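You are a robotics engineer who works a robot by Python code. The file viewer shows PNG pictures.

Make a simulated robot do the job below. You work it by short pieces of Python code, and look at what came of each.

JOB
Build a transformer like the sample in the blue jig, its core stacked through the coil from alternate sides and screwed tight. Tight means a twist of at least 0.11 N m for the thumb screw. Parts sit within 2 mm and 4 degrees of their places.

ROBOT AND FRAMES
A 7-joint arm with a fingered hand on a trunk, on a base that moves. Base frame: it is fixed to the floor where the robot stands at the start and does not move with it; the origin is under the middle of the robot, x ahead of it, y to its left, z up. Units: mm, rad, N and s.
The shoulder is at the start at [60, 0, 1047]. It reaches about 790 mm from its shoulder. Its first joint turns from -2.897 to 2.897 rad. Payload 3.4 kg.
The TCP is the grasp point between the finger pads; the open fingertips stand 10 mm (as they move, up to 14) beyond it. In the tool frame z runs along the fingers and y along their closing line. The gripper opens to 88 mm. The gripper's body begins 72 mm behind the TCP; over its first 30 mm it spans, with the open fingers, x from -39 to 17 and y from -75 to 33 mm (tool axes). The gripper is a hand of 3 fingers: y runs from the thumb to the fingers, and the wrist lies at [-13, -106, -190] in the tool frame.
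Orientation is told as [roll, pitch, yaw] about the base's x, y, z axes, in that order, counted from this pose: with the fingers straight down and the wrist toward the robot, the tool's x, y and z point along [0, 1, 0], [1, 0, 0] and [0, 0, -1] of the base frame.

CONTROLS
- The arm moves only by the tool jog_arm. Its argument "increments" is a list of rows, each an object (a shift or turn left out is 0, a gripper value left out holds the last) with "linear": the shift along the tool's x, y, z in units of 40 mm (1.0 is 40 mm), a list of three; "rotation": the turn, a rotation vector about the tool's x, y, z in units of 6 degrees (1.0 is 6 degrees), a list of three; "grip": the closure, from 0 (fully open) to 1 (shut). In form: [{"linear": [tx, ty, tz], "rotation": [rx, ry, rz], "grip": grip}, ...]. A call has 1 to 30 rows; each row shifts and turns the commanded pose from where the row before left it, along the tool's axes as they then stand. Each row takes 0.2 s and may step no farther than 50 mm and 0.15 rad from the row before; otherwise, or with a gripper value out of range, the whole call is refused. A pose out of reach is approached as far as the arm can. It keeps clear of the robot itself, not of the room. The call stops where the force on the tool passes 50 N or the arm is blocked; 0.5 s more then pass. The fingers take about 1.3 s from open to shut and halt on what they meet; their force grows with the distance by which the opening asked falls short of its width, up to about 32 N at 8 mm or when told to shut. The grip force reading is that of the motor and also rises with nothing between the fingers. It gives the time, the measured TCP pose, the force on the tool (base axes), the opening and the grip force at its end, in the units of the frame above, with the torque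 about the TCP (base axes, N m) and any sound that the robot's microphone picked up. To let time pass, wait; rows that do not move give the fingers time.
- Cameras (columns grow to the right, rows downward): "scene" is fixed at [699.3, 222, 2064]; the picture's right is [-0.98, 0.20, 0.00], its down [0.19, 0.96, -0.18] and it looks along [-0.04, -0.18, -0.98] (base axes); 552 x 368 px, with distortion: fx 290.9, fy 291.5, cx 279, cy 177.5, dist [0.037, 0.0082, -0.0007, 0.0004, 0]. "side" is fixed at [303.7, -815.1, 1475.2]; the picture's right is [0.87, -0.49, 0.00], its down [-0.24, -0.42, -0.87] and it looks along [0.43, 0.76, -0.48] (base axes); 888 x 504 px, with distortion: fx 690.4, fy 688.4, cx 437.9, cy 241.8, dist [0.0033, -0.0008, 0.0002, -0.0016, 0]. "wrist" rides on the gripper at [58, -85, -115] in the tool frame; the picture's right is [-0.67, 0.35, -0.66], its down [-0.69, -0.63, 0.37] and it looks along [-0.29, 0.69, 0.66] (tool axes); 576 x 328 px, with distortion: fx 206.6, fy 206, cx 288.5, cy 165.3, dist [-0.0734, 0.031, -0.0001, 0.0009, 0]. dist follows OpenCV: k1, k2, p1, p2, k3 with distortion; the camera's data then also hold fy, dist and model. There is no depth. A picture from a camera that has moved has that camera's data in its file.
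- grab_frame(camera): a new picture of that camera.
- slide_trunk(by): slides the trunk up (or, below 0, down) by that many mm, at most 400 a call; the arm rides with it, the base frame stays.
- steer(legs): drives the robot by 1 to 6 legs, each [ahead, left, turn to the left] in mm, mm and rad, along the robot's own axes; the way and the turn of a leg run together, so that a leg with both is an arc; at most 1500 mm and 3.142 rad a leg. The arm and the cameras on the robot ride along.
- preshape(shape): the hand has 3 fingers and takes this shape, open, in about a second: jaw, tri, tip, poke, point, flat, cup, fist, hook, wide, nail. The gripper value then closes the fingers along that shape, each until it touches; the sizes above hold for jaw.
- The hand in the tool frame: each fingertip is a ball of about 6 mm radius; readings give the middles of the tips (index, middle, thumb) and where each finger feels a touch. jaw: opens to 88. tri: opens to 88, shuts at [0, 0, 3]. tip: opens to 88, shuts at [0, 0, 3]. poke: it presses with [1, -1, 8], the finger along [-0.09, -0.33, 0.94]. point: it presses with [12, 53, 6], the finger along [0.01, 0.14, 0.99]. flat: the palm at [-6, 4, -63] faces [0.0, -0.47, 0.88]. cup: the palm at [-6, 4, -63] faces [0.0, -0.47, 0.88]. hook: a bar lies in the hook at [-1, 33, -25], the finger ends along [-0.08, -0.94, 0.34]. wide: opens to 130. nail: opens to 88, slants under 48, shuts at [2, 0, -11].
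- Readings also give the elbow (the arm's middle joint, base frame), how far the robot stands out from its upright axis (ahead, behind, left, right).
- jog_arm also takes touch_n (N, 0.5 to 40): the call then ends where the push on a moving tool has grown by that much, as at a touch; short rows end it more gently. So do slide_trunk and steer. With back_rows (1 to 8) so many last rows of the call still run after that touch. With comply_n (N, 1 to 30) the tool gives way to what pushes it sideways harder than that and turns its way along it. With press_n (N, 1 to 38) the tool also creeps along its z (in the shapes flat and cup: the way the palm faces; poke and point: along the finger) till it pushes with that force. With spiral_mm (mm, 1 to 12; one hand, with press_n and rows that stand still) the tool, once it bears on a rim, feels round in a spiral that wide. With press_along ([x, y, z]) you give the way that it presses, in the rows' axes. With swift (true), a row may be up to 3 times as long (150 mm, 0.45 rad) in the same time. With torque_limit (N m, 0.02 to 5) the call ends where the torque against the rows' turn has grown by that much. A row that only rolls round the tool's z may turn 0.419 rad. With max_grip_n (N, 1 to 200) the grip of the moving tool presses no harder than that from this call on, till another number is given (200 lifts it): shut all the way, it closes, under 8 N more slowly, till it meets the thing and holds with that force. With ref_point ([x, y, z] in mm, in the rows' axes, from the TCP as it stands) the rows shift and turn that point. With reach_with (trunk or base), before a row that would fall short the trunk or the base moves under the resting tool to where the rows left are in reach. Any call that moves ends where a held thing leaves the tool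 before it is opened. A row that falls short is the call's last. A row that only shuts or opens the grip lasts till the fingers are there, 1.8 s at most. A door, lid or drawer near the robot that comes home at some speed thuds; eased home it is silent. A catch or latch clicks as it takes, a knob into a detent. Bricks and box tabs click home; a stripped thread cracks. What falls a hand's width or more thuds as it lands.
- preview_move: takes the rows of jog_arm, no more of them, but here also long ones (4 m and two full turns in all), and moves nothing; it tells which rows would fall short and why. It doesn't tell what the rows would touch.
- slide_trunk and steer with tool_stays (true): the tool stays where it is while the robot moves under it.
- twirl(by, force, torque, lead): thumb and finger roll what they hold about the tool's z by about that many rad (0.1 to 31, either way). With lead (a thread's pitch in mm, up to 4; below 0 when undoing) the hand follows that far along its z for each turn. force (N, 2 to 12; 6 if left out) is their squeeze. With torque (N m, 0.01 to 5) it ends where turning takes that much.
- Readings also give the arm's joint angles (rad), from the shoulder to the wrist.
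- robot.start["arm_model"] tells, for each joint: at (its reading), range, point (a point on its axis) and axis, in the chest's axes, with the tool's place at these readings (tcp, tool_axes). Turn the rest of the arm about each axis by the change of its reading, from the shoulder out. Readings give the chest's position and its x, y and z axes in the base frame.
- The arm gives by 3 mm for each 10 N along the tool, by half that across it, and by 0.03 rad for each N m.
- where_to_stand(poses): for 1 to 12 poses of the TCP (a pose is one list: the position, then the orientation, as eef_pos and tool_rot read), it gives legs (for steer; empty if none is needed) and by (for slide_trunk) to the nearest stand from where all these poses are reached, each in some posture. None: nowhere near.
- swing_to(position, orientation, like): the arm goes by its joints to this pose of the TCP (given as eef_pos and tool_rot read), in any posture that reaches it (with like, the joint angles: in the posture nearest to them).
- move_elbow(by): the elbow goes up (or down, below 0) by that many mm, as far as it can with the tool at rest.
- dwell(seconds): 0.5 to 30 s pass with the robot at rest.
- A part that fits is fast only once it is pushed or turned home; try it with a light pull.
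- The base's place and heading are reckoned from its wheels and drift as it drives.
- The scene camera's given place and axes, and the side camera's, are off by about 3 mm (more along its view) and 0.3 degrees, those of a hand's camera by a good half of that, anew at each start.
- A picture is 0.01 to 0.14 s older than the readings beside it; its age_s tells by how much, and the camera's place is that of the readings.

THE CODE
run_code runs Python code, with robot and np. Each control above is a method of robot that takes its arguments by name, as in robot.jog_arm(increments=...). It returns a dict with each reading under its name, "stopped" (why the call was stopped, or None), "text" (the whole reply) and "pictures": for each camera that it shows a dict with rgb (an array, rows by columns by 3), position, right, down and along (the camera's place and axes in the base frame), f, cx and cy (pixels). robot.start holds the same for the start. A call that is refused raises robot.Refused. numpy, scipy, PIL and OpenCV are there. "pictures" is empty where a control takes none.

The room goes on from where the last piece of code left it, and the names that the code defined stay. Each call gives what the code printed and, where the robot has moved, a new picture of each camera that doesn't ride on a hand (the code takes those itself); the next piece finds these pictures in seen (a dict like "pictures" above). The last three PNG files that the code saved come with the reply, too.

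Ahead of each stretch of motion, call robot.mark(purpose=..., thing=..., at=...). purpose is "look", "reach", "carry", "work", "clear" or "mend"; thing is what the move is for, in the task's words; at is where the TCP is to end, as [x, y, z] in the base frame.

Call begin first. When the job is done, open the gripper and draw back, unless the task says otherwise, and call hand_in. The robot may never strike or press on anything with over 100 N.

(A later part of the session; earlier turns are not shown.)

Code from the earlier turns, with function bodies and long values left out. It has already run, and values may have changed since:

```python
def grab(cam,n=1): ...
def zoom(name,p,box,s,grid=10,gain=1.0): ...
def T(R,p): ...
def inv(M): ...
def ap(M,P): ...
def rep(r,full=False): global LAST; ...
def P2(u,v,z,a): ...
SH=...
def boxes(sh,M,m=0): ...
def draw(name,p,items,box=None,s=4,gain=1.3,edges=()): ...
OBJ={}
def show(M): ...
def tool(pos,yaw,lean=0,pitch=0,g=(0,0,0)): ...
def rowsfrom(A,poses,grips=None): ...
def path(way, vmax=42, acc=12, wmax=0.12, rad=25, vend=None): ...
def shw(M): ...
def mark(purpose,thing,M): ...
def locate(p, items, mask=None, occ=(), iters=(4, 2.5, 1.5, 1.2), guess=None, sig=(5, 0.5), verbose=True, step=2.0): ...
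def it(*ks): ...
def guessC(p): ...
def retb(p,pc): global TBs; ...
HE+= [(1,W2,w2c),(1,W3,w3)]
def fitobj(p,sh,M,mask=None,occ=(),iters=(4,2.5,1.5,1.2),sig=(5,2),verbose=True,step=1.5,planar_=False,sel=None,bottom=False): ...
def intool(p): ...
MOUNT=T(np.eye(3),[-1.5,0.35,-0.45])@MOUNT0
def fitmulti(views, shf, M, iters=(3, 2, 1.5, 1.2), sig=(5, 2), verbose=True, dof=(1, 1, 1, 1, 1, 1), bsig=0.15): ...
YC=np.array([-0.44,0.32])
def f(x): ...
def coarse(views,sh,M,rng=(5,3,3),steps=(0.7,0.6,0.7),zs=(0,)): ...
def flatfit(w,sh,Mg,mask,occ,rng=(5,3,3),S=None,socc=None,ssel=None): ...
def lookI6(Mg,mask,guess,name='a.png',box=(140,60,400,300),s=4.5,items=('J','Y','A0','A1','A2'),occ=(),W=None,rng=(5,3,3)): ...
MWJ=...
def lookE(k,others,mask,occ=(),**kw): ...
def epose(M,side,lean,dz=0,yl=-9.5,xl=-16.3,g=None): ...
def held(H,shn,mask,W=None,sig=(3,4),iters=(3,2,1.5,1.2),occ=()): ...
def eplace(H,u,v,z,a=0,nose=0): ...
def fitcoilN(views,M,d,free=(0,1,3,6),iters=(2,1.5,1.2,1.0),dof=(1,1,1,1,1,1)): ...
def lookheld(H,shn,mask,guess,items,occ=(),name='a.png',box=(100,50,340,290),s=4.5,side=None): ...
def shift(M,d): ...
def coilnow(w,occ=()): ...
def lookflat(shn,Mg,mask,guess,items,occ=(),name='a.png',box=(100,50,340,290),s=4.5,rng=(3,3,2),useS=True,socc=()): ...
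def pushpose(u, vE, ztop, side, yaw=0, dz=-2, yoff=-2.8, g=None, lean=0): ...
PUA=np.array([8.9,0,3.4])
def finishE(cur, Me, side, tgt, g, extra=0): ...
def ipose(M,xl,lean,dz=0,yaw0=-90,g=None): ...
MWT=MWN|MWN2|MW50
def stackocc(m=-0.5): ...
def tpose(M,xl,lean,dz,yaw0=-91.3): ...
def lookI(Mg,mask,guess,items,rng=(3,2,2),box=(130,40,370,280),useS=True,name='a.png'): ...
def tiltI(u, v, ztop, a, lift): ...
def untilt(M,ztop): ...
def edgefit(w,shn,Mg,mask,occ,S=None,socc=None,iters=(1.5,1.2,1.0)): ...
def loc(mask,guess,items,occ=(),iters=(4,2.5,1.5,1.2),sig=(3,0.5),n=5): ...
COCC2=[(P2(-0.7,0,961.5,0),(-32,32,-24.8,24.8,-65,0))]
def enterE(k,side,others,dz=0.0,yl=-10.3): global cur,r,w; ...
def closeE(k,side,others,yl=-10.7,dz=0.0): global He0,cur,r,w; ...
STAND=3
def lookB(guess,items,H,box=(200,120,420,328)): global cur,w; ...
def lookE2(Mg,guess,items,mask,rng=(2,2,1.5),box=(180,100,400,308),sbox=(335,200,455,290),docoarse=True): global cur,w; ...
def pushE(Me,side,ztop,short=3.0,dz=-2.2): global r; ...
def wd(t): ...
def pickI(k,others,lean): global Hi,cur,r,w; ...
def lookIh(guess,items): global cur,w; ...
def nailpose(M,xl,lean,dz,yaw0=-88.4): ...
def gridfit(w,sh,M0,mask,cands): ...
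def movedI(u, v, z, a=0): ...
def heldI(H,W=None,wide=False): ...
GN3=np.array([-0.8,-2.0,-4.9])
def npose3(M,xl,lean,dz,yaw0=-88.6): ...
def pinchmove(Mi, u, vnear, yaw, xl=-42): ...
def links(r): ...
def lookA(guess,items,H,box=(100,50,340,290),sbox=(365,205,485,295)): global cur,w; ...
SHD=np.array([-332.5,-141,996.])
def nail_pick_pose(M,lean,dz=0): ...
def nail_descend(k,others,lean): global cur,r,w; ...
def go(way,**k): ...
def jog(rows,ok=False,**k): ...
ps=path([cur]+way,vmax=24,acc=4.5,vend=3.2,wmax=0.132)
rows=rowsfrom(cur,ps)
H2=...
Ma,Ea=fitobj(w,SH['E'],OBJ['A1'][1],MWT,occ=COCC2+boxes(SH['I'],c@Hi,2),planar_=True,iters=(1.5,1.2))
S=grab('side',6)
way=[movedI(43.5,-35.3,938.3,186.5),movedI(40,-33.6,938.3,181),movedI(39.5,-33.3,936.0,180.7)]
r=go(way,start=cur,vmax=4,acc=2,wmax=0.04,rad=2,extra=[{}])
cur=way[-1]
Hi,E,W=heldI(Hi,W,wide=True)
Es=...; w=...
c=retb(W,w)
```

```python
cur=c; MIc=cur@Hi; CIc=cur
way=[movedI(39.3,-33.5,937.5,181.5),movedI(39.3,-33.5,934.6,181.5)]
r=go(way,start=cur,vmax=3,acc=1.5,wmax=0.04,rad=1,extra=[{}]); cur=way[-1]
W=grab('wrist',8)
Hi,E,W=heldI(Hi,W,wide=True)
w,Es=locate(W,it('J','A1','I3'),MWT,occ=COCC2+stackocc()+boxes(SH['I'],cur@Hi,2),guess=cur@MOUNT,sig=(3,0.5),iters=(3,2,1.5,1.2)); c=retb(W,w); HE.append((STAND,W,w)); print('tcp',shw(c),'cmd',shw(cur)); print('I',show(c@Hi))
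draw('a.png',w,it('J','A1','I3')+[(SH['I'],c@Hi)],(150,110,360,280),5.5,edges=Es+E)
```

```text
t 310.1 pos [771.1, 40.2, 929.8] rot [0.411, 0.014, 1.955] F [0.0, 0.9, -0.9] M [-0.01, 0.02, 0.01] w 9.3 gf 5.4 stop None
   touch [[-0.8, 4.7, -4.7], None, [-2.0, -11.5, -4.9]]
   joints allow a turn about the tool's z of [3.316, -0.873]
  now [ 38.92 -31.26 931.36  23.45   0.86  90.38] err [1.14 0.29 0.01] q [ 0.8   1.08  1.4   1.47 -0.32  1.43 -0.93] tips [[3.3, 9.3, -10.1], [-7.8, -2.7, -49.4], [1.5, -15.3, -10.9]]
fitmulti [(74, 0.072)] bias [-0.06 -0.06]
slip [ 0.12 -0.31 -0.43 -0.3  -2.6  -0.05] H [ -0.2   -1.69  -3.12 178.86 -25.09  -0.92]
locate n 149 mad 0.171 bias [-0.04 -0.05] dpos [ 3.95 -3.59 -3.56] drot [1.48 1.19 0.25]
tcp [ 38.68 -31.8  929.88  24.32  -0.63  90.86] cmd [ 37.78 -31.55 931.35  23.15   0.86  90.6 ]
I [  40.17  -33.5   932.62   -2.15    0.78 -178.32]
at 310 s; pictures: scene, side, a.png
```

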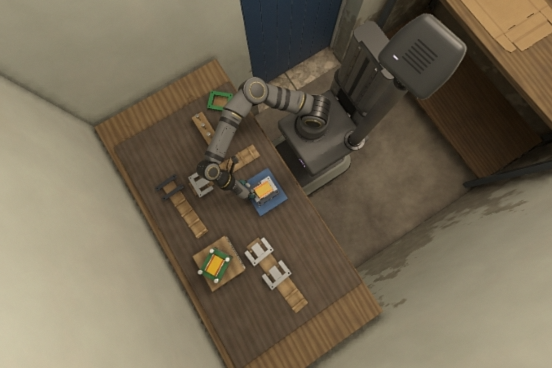

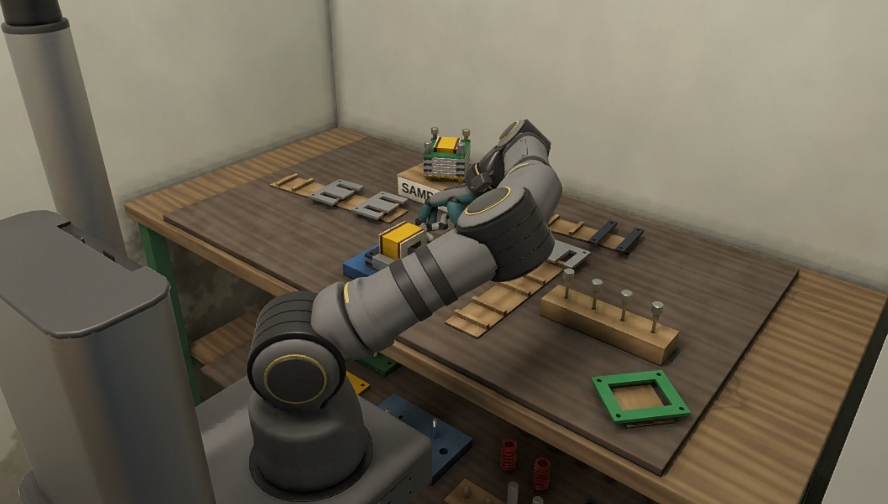

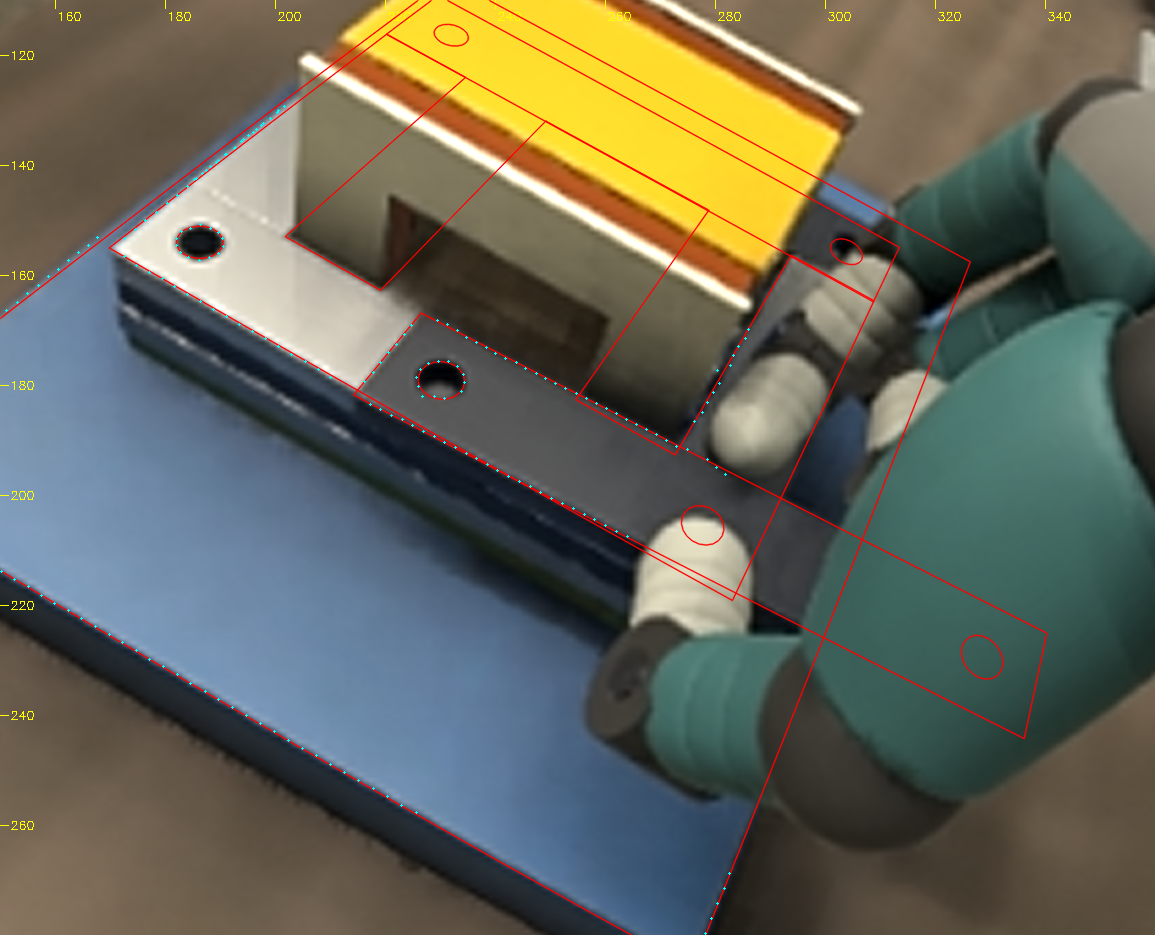

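```python
HE.pop(); retb(HE[-1][1],HE[-1][2])
g=guessC(W); print('guess',shw(g@inv(MOUNT)))
w,Es=locate(W,it('J','A1','I3','B0','B1'),MWT,occ=COCC2+stackocc()+boxes(SH['I'],cur@Hi,2),guess=g,sig=(1.5,0.3),iters=(1.5,1.2,1.0)); c=retb(W,w); HE.append((STAND,W,w)); print('tcp',shw(c),'cmd',shw(cur)); print('I',show(c@Hi))
draw('a.png',w,it('J','A1','I3','B0','B1')+[(SH['I'],c@Hi)],(130,60,420,300),4.2,edges=Es+E)
```

```text
guess [ 38.92 -31.26 931.36  23.45   0.86  90.38]
locate n 437 mad 0.1 bias [ 0.13 -0.07] dpos [-0.9  -0.79 -0.71] drot [ 0.01 -0.08  0.02]
tcp [ 38.18 -32.01 930.68  23.37   0.85  90.41] cmd [ 37.78 -31.55 931.35  23.15   0.86  90.6 ]
I [  39.61  -33.65  933.48   -0.65    1.71 -178.73]
at 310 s; pictures: a.png
```

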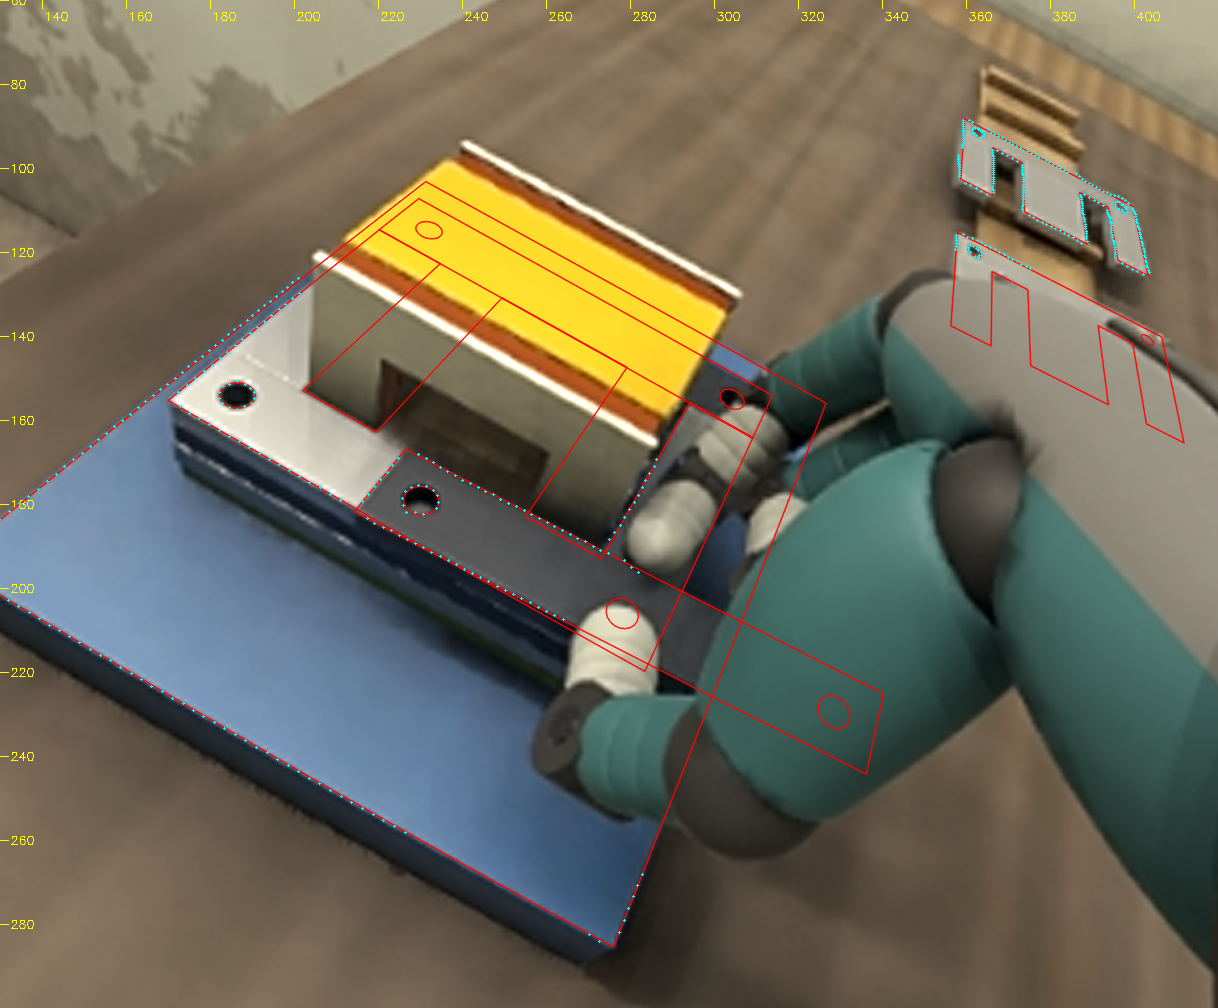

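```python
cur=c; Mg=P2(39.6,-33.65,933.85,181.3)
t=npose3(Mg,-42,13,-1.0); mark('reach','I plate',t)
ps=path([cur,shift(cur,[3,0,0.6]),t],vmax=14,acc=4,rad=3)
rows=[{'grip':1-26/88},{}]+rowsfrom(cur,ps)+[{}]
r=jog(rows,ok=True); 
if r['stopped']: print(r['text'])
else:
    cur,Mi,w=lookI(Mg,MWT,t,('J','A1','I3','B0','B1'),useS=False); print('tips',ap(inv(Mi)@cur,np.array(r['fingertips'])),'GN3',ap(inv(Mi)@cur,GN3))
```

```text
t 313.1 pos [809.6, 57.5, 927.2] rot [0.23, -0.008, 1.996] F [-0.3, -0.6, 0.1] M [-0.02, -0.01, 0.01] w 26.3 gf 0.0 stop None
   joints allow a turn about the tool's z of [3.491, -0.698]
locate n 574 mad 0.099 bias [0.09 0.  ] dpos [ 0.15 -0.27  0.15] drot [0.2  0.07 0.04]
tcp [ 79.56 -30.59 928.68  13.06  -0.21  92.74]
fitmulti [(127, 0.064)] bias [-0.09  0.01]
flat [  40.25  -34.65  933.85    0.      0.   -176.72] | 6dof [  40.14  -34.87  934.14   -0.36    0.58 -177.13]
tips [[-39.48 -21.07   5.61]
 [-55.68   1.68  32.52]
 [-40.12  18.44   5.44]] GN3 [-41.34   0.23  -0.59]
at 313 s; pictures: scene, side, a.png
```

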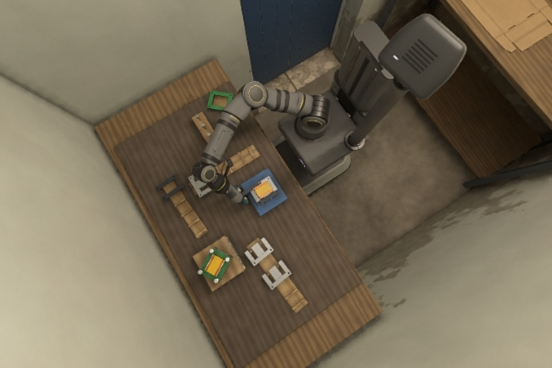

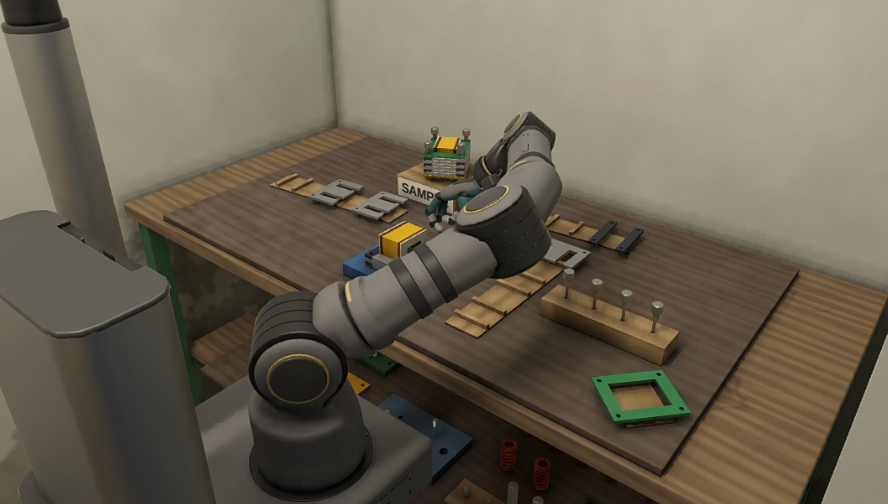

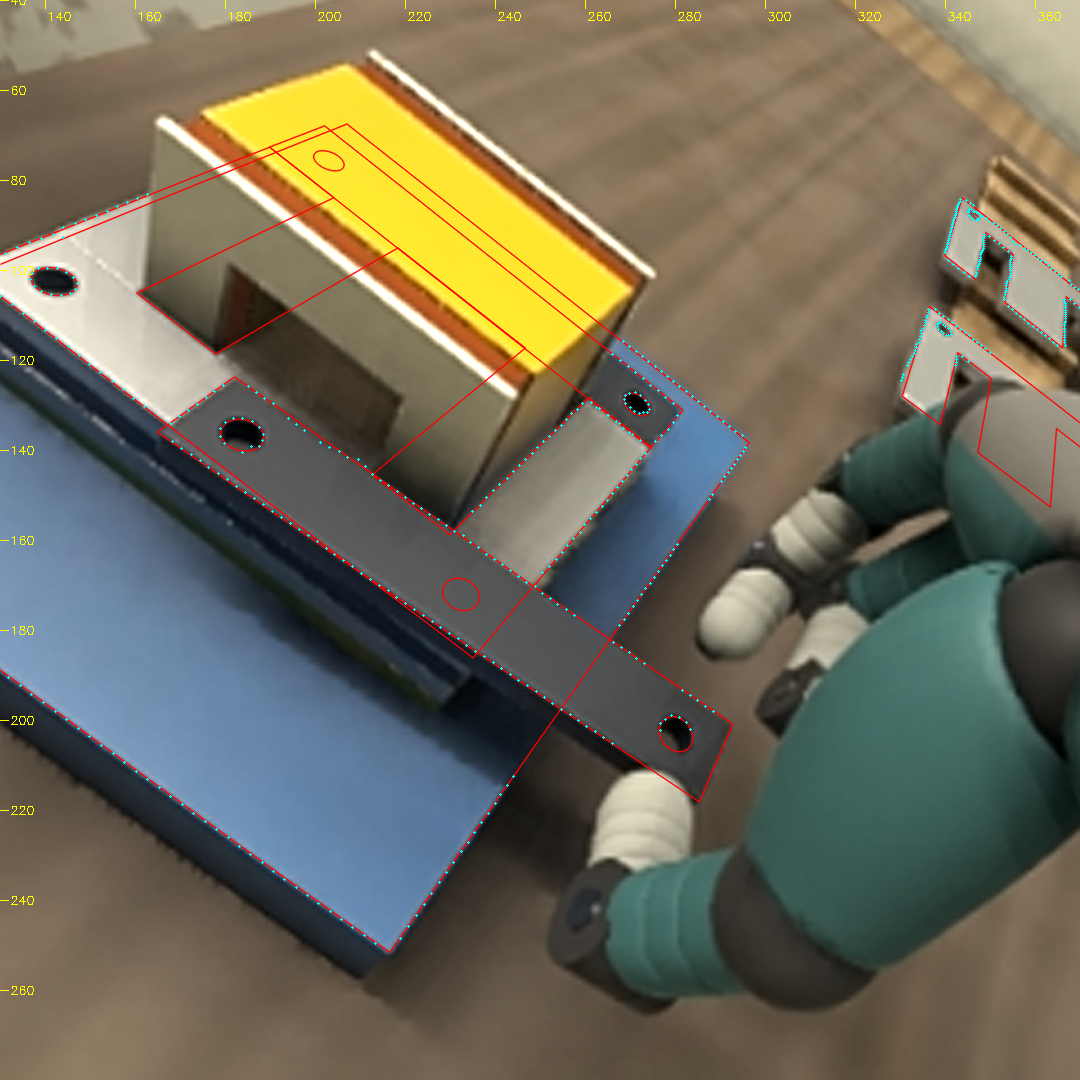

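```python
def pinchmove2(Mi,u,vnear,yaw,xl=-42): return P2(u-xl,vnear,Mi[2,3],yaw)@T(np.eye(3),[-xl,0,0])@inv(Mi)@cur
mark('work','I plate',pinchmove2(Mi,-0.45,-31.9,180))
r=jog([{'grip':1},{},{}],max_grip_n=4.5)
t=pinchmove2(Mi,6.5,-32.3,181.2); Mg=t@inv(cur)@Mi
r=go([t],start=cur,vmax=8,acc=2,extra=[{}])
cur,Mi,w=lookI(Mg,MWT,t,('J','A1','I3','B0','B1'),useS=False,box=(150,90,360,280)); print('near',ap(Mi,[-42,0,0]),'far',ap(Mi,[42,0,0]),'GN3',ap(inv(Mi)@cur,GN3))
```

```text
t 314.9 pos [809.6, 57.4, 927.4] rot [0.229, -0.006, 1.995] F [-1.0, 0.6, 0.9] M [0.02, 0.01, 0.03] w 7.7 gf 4.2 stop None
   mean force [0.25, 0.09, 0.38]
   touch [[-1.0, 4.9, -4.2], None, [-2.1, -11.3, -4.8]]
   joints allow a turn about the tool's z of [3.491, -0.698]
t 316.9 pos [777.6, 45.4, 928.1] rot [0.226, -0.005, 1.964] F [-0.7, 0.8, 0.8] M [0.0, -0.03, 0.04] w 7.8 gf 4.5 stop None
   touch [[-0.6, 5.0, -4.4], None, [-1.7, -10.5, -4.4]]
   joints allow a turn about the tool's z of [3.665, -1.047]
  now [ 44.96 -31.45 928.75  12.96  -0.23  90.83] err [-0.98 -0.9   0.08] q [ 0.9   1.05  1.47  1.59 -0.38  1.28 -1.  ] tips [[3.1, 8.5, -8.6], [-7.6, -2.7, -45.7], [2.1, -14.6, -11.6]]
locate n 385 mad 0.088 bias [ 0.12 -0.08] dpos [-0.37  0.06 -0.  ] drot [ 0.02 -0.21  0.12]
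tcp [ 45.84 -30.39 928.8   12.85  -0.22  90.78]
fitmulti [(132, 0.037)] bias [-0.14 -0.01]
flat [  6.64 -33.38 933.85   0.     0.   179.52] | 6dof [  6.48 -33.27 933.69   0.17   0.3  179.31]
near [ 48.64 -33.73 933.85] far [-35.36 -33.03 933.85] GN3 [-41.08  -1.34  -0.46]
at 317 s; pictures: scene, side, a.png
```

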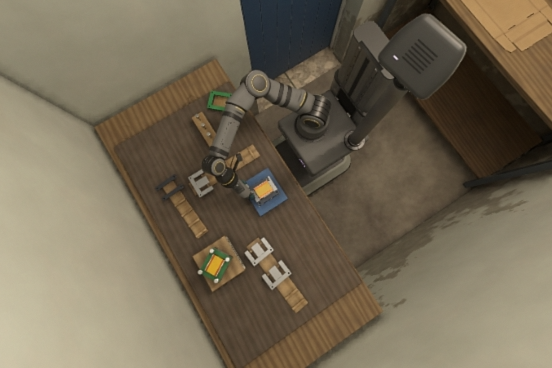

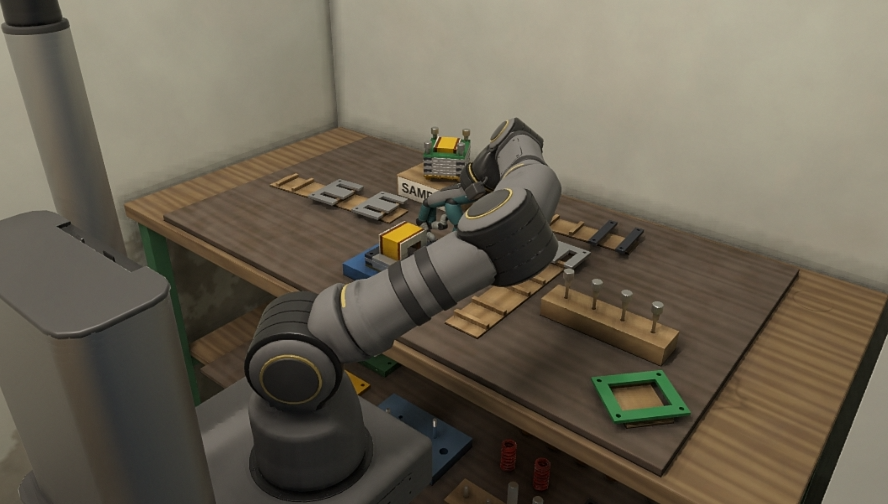

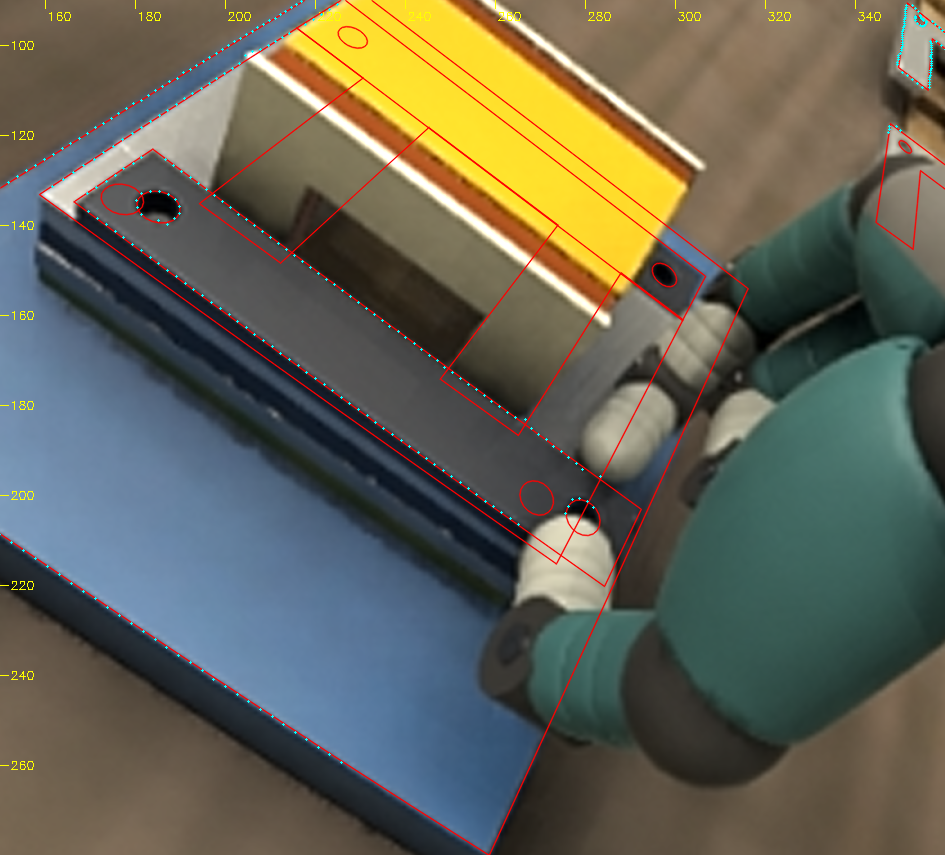

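```python
t=pinchmove2(Mi,1.8,-31.8,179.6); Mg=t@inv(cur)@Mi
r=go([t],start=cur,vmax=3,acc=1.5,extra=[{}])
cur,Mi,w=lookI(Mg,MWT,t,('J','A1','I3','B0','B1'),useS=False,box=(150,90,360,280),rng=(1.5,1.5,1.5)); print('near',ap(Mi,[-42,0,0]),'far',ap(Mi,[42,0,0]),'GN3',ap(inv(Mi)@cur,GN3))
```

```text
t 318.0 pos [773.1, 44.3, 928.0] rot [0.226, -0.005, 1.962] F [0.4, -1.5, 2.4] M [0.0, -0.01, -0.01] w 7.8 gf 4.1 stop None
   touch [[-0.7, 4.7, -6.0], None, [-1.9, -10.7, -5.0]]
   joints allow a turn about the tool's z of [3.665, -1.047]
  now [ 42.2  -29.16 928.51  12.81  -0.12  90.74] err [ 1.21 -0.7  -0.29] q [ 0.91  1.05  1.48  1.62 -0.38  1.26 -1.  ] tips [[3.1, 8.5, -8.6], [-7.6, -2.7, -45.7], [2.1, -14.6, -11.6]]
locate n 353 mad 0.094 bias [ 0.11 -0.08] dpos [ 0.4  -0.62 -0.49] drot [ 0.08  0.06 -0.12]
tcp [ 41.44 -28.97 928.41  12.91  -0.3   90.73]
fitmulti [(130, 0.043)] bias [-0.15 -0.05]
flat [  2.27 -32.38 933.85   0.     0.   179.79] | 6dof [  2.09 -32.03 933.34   0.5    0.02 179.76]
near [ 44.26 -32.53 933.85] far [-39.73 -32.22 933.85] GN3 [-41.07  -1.56  -0.86]
at 318 s; pictures: scene, side, a.png
```

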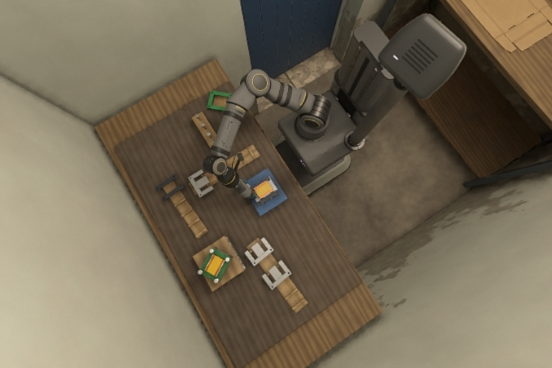

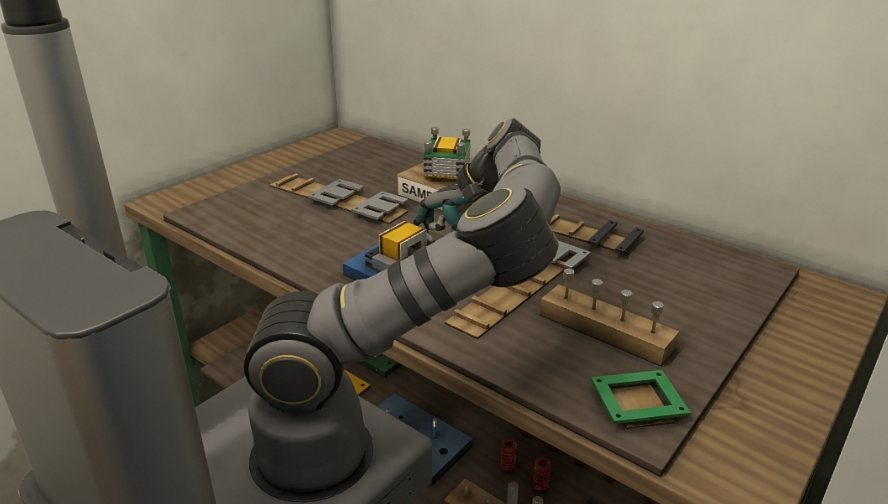

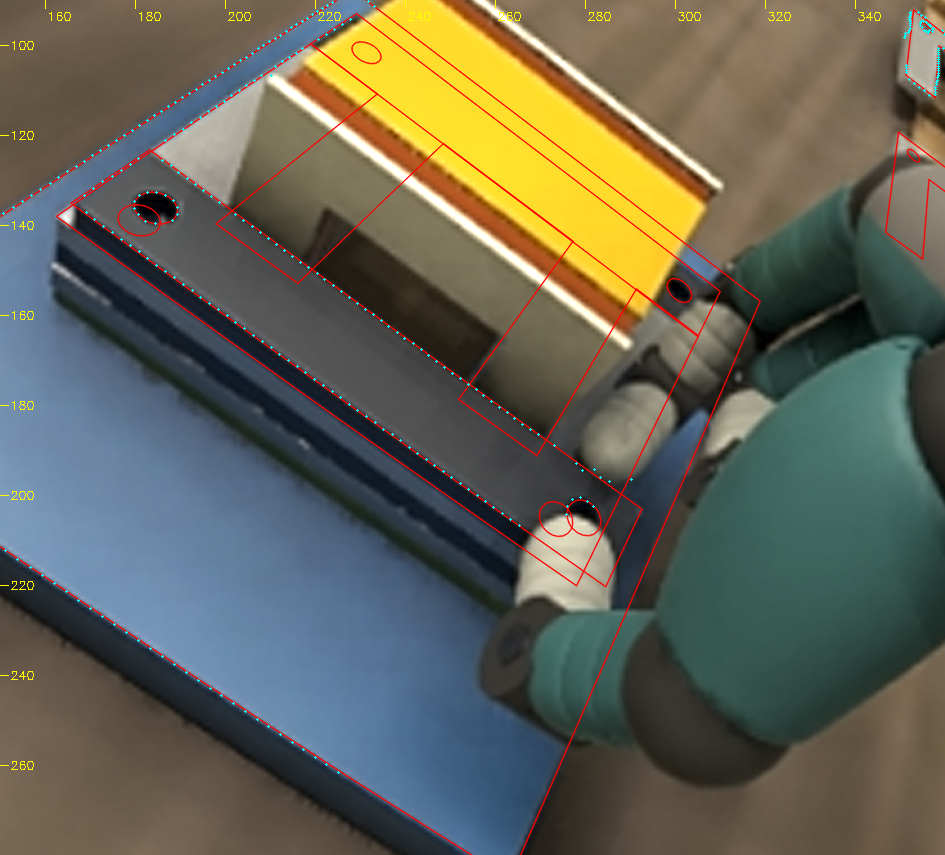

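```python
t=pinchmove2(Mi,-0.45,-31.75,179.75); Mg=t@inv(cur)@Mi; t=shift(t,[0,0,0.3])
r=go([t],start=cur,vmax=2,acc=1.2,extra=[{}])
cur,Mi,w=lookI(shift(Mg,[0,0,933.7-Mg[2,3]]),MWT,t,('J','A1','I3','B0','B1'),useS=False,box=(150,90,360,280),rng=(1.5,1.5,1.5)); print('near',ap(Mi,[-42,0,0]),'far',ap(Mi,[42,0,0]),'GN3',ap(inv(Mi)@cur,GN3))
zoom('b.png',w,(150,110,310,240),7,gain=2.2)
```

```text
t 318.9 pos [769.8, 43.8, 927.1] rot [0.226, -0.005, 1.962] F [1.3, -0.9, -0.1] M [0.04, 0.01, -0.02] w 7.8 gf 4.2 stop None
   touch [[-0.8, 5.0, -5.1], None, [-2.2, -11.1, -5.1]]
   joints allow a turn about the tool's z of [3.665, -1.047]
  now [ 38.55 -28.79 928.49  12.86  -0.19  90.79] err [-0.17 -0.6  -0.22] q [ 0.92  1.04  1.48  1.63 -0.38  1.26 -0.99] tips [[3.1, 8.5, -8.6], [-7.6, -2.7, -45.7], [2.1, -14.6, -11.6]]
locate n 348 mad 0.101 bias [ 0.12 -0.09] dpos [ 0.34 -0.18  0.25] drot [-0.06  0.07  0.08]
tcp [ 38.79 -28.44 928.84  12.98  -0.25  90.78]
fitmulti [(113, 0.054)] bias [-0.09  0.02]
flat [  -0.49  -31.93  933.7     0.      0.   -179.59] | 6dof [  -0.61  -31.94  933.7     0.29    0.4  -179.88]
near [ 41.51 -31.63 933.7 ] far [-42.49 -32.23 933.7 ] GN3 [-41.2   -1.2   -0.27]
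at 319 s; pictures: scene, side, a.png, b.png
```

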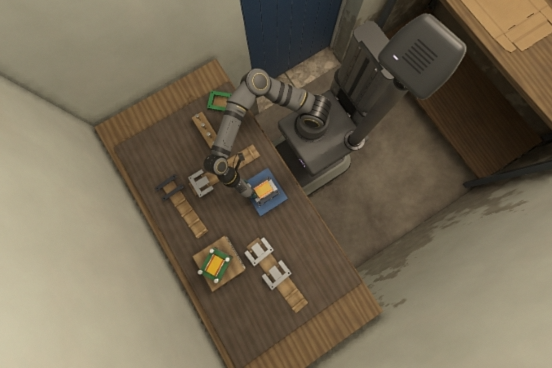

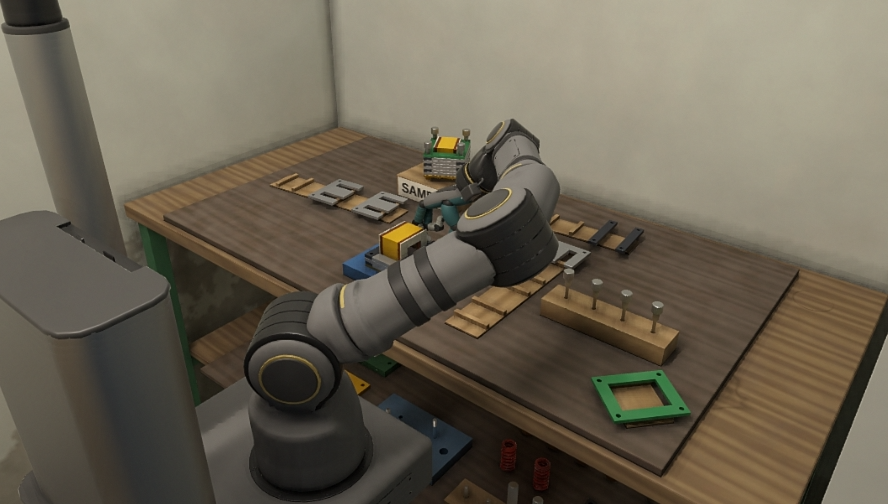

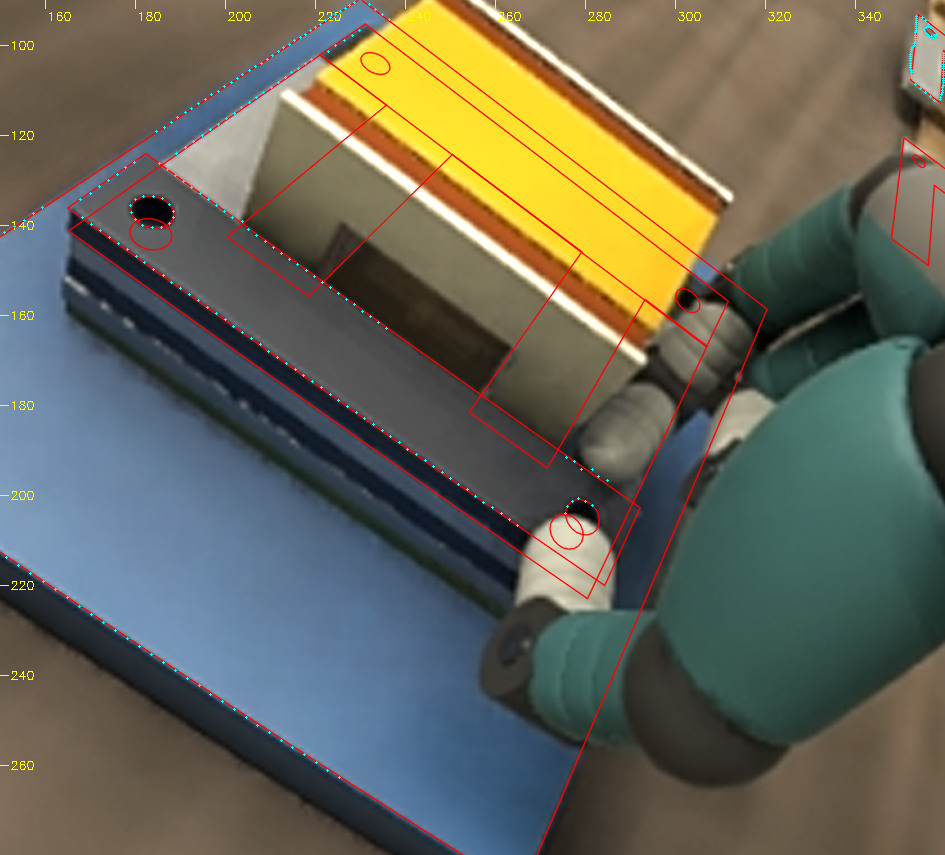

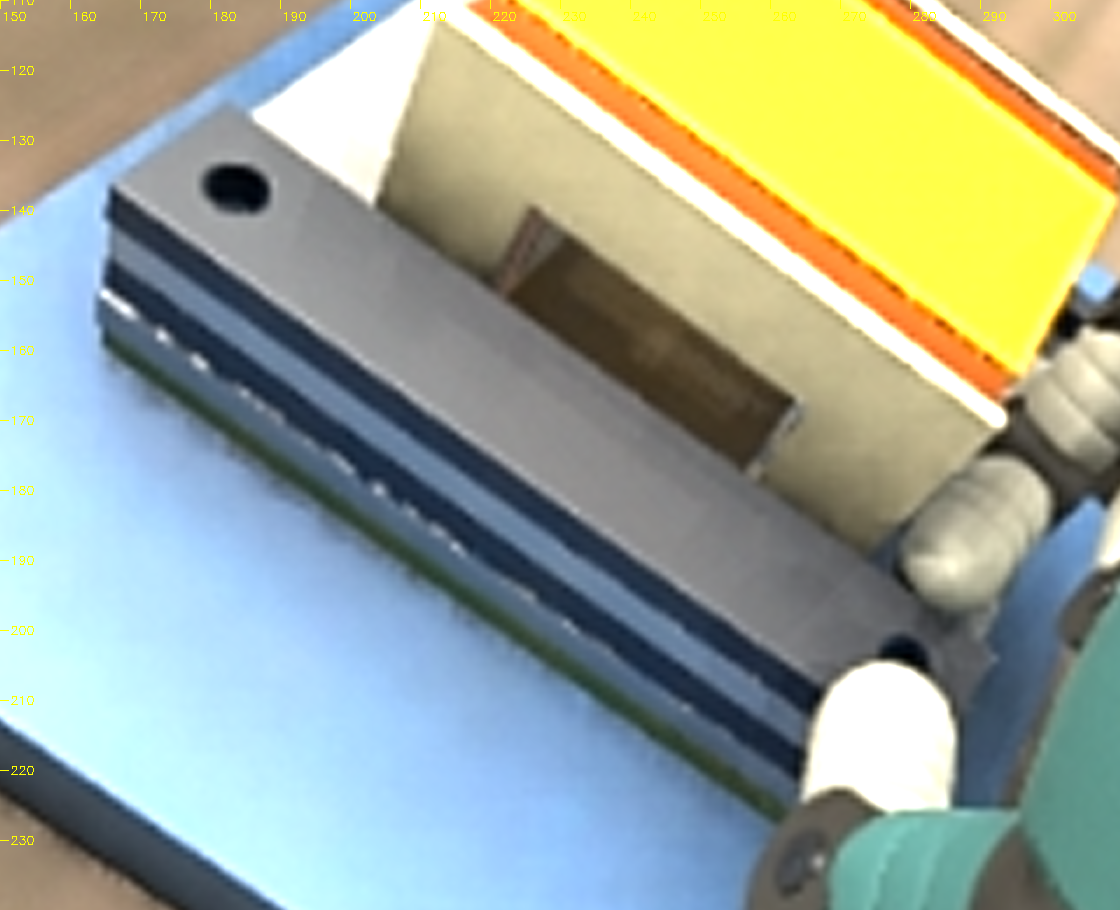

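```python
t=shift(cur,[24,0,14]); mark('clear','I plate',t)
ps=path([cur,shift(cur,[4,0,5]),t],vmax=12,acc=4,rad=3)
r=jog([{'grip':1-24/88},{}]+rowsfrom(cur,ps)+[{}],ok=True)
if r['stopped']: print(r['text'])
else:
    cur,Mi,w=lookI(Mi,MWT,t,('J','A1','I3','B0','B1'),useS=False,box=(130,70,360,280),rng=(1.5,1.5,1.5)); print('near',ap(Mi,[-42,0,0]),'far',ap(Mi,[42,0,0]))
for k in ('B0','B1'):
  for ln in (8,4,0):
    print(k,ln,shw(epose(OBJ[k][1],-1,ln,0,yl=-10.3,xl=-16.4)),wd(epose(OBJ[k][1],-1,ln,0,yl=-10.3,xl=-16.4)),wd(epose(OBJ[k][1],-1,ln,25,yl=-10.3,xl=-16.4)))
print(r['trunk travel left (down, up)'],r['chest position'],SHD)
```

```text
t 321.5 pos [791.1, 53.1, 940.5] rot [0.228, -0.005, 1.964] F [0.7, -0.1, 0.3] M [-0.01, 0.0, 0.01] w 24.7 gf 0.0 stop None
   joints allow a turn about the tool's z of [3.491, -0.873]
locate n 434 mad 0.128 bias [ 0.06 -0.02] dpos [-0.52  0.4  -0.25] drot [-0.04  0.04  0.06]
tcp [ 62.08 -28.1  942.52  13.03  -0.21  90.84]
fitmulti [(144, 0.063)] bias [-0.12 -0.03]
flat [  -0.87  -32.11  933.7     0.      0.   -179.05] | 6dof [  -0.89  -32.21  933.85   -0.47    0.29 -179.23]
near [ 41.13 -31.42 933.7 ] far [-42.86 -32.81 933.7 ]
B0 8 [125.04 189.55 900.45  -8.     0.     5.65] 493.1721515485942 498.56240452594324
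B0 4 [125.06 189.36 900.6   -4.     0.     5.65] 485.2837155467582 490.79256726984954
B0 0 [125.08 189.15 900.73   0.     0.     5.65] 477.45236154287255 483.03424925551644
B1 8 [114.18 298.92 900.45  -8.     0.     5.77] 566.087888699965 570.7899770286832
B1 4 [114.2  298.72 900.6   -4.     0.     5.77] 556.5975188047223 561.4070336681186
B1 0 [114.22 298.52 900.73   0.     0.     5.77] 547.1039023827725 551.9818913818032
[-469.0, 121.0] [411.3, -221.5, 998.2] [-332.5 -141.   996. ]
at 322 s; pictures: scene, side, a.png
```

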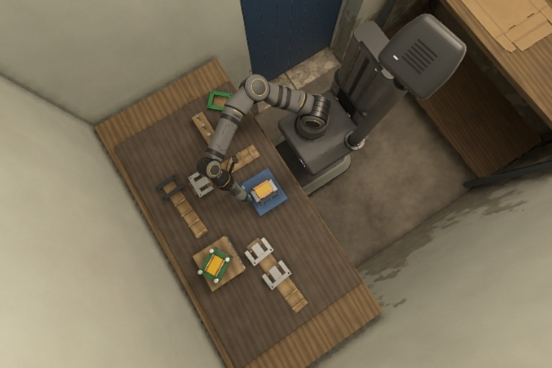

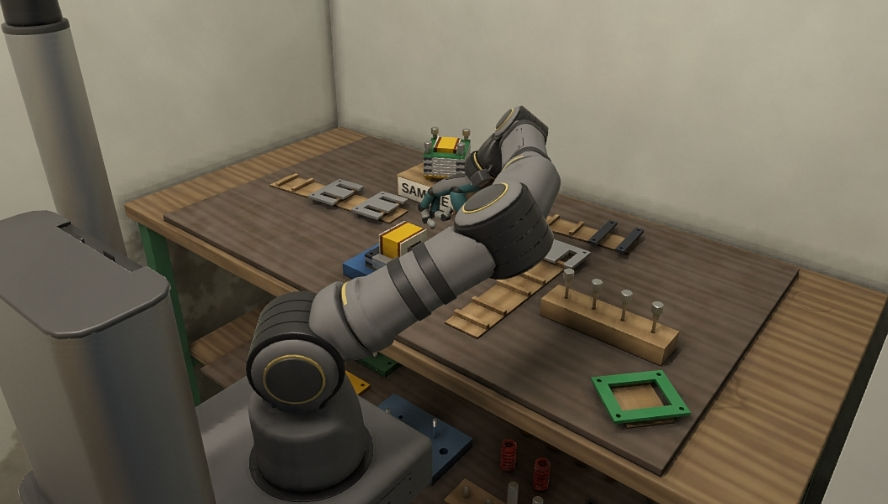

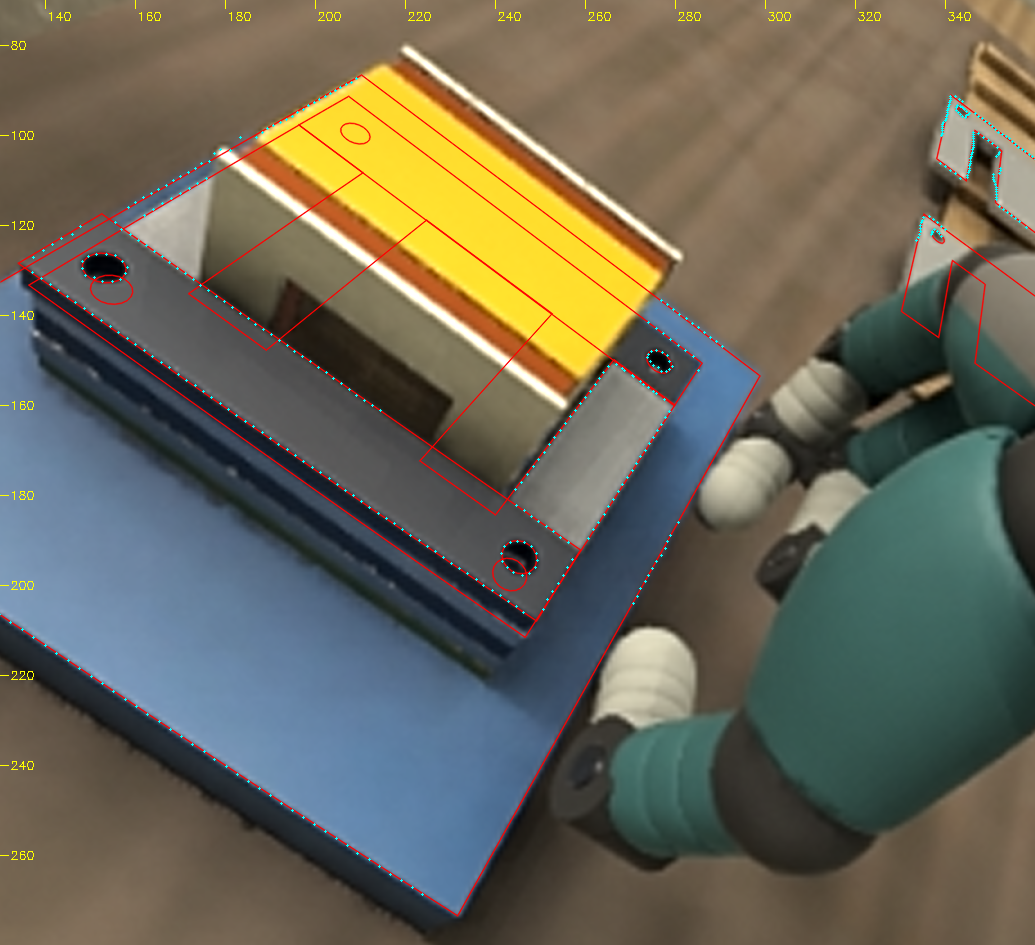

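```python
OBJ['I2']=('I',Mi)
hv=tool([YC[0],-50,950],-4.4,0,0,PUA); mark('mend','I plate',tool([YC[0],-39.8,931.5],-4.4,0,0,PUA))
way=[tool([56,-58,952],60,9),hv]
print([wd(x) for x in way],PUA)
go(way,start=cur,preview=True,vmax=30,acc=8)
r=go(way,start=cur,vmax=30,acc=8); cur=hv
r=robot.preshape(shape='jaw'); rep(r)
cur,w,Es=loc(MWJ,cur,('J','A1','I3','I2'),COCC2,iters=(3,2,1.5,1.2),sig=(2,0.3))
draw('a.png',w,it('J','A1','I3','I2'),(100,50,420,328),3.8,edges=Es)
```

```text
[np.float64(399.51867268889663), np.float64(279.62146156908955)] [8.9 0.  3.4]
18 every row is in reach
fingertips at the last pose, as now bent (base frame): [[761.0, 8.0, 962.0], [743.0, -6.0, 992.0], [726.0, -3.0, 963.0]]
t 325.5 pos [743.0, 2.0, 953.5] rot [-0.002, -0.005, 0.297] F [-0.7, 0.3, 0.2] M [0.02, -0.01, 0.0] w 24.7 gf 0.1 stop None
   joints allow a turn about the tool's z of [3.142, -3.84]
  now [ -1.41 -58.88 953.72  -0.01  -0.06  -4.65] err [-0.29 -0.01  0.32] q [ 2.11  0.41  2.55  2.38 -0.89  0.69  1.09] tips [[1.6, 18.9, -9.4], [-7.7, -3.0, -39.6], [1.3, -18.6, -11.4]]
t 326.4 pos [743.0, 2.0, 953.3] rot [0.001, -0.001, 0.298] F [-0.3, 0.3, -0.4] M [0.03, -0.02, 0.01] w 81.4 gf 0.0 stop None
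locate n 381 mad 0.089 bias [ 0.25 -0.07] dpos [-0.81  0.41  0.42] drot [-0.11 -0.06 -0.15]
tcp [ -1.99 -58.91 954.03  -0.11  -0.06  -4.55]
at 327 s; pictures: scene, side, a.png
```

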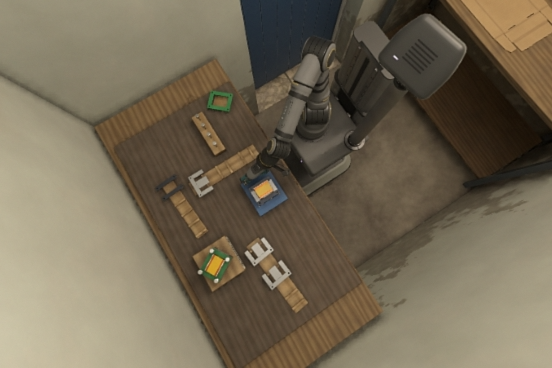

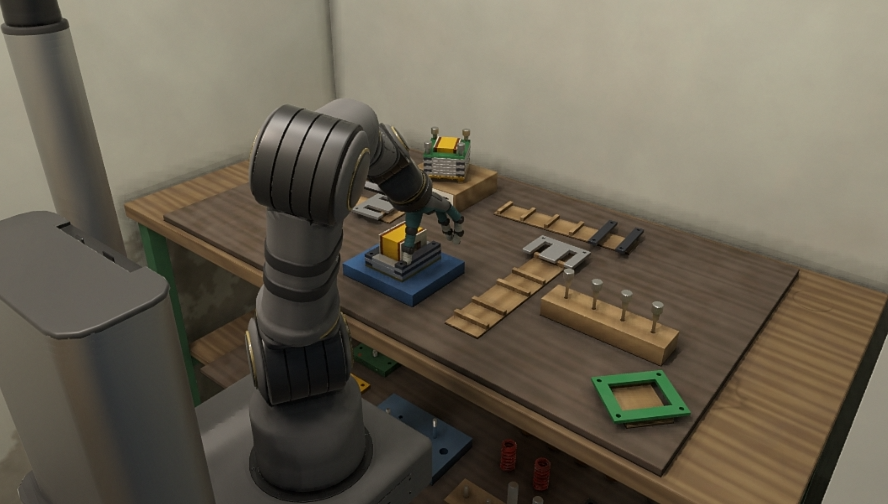

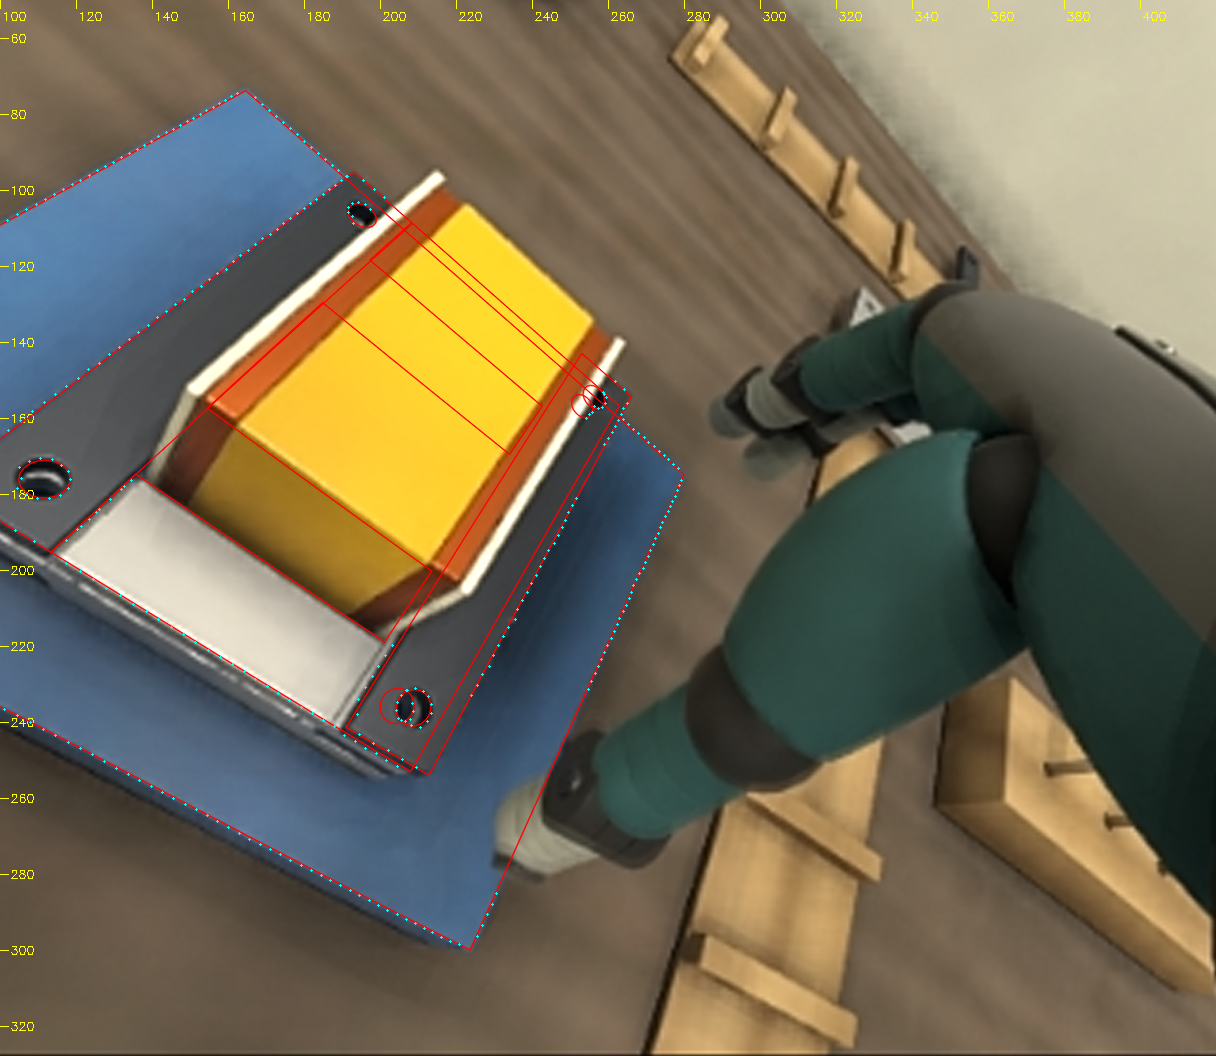

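```python
cur,Mi,w=lookI(Mi,MWJ,cur,('J','A1','I3'),useS=True,box=(130,120,300,280),rng=(1.5,1.5,1.5)); print('near',ap(Mi,[-42,0,0]),'far',ap(Mi,[42,0,0]))
zoom('c.png',w,(170,200,240,270),14,gain=1.6)
```

```text
locate n 320 mad 0.076 bias [-0.26 -0.01] dpos [ 1.21 -0.63 -0.44] drot [0.18 0.31 0.05]
tcp [ -1.35 -59.11 952.96   0.05   0.26  -4.5 ]
fitmulti [(85, 0.159), (131, 0.098)] bias [-0.27 -0.06 -0.08 -0.04]
flat [  -0.64  -32.26  933.7     0.      0.   -178.91] | 6dof [  -0.68  -32.27  933.65   -0.42   -0.13 -178.79]
near [ 41.35 -31.46 933.7 ] far [-42.64 -33.06 933.7 ]
at 327 s; pictures: a.png, b.png, c.png
```

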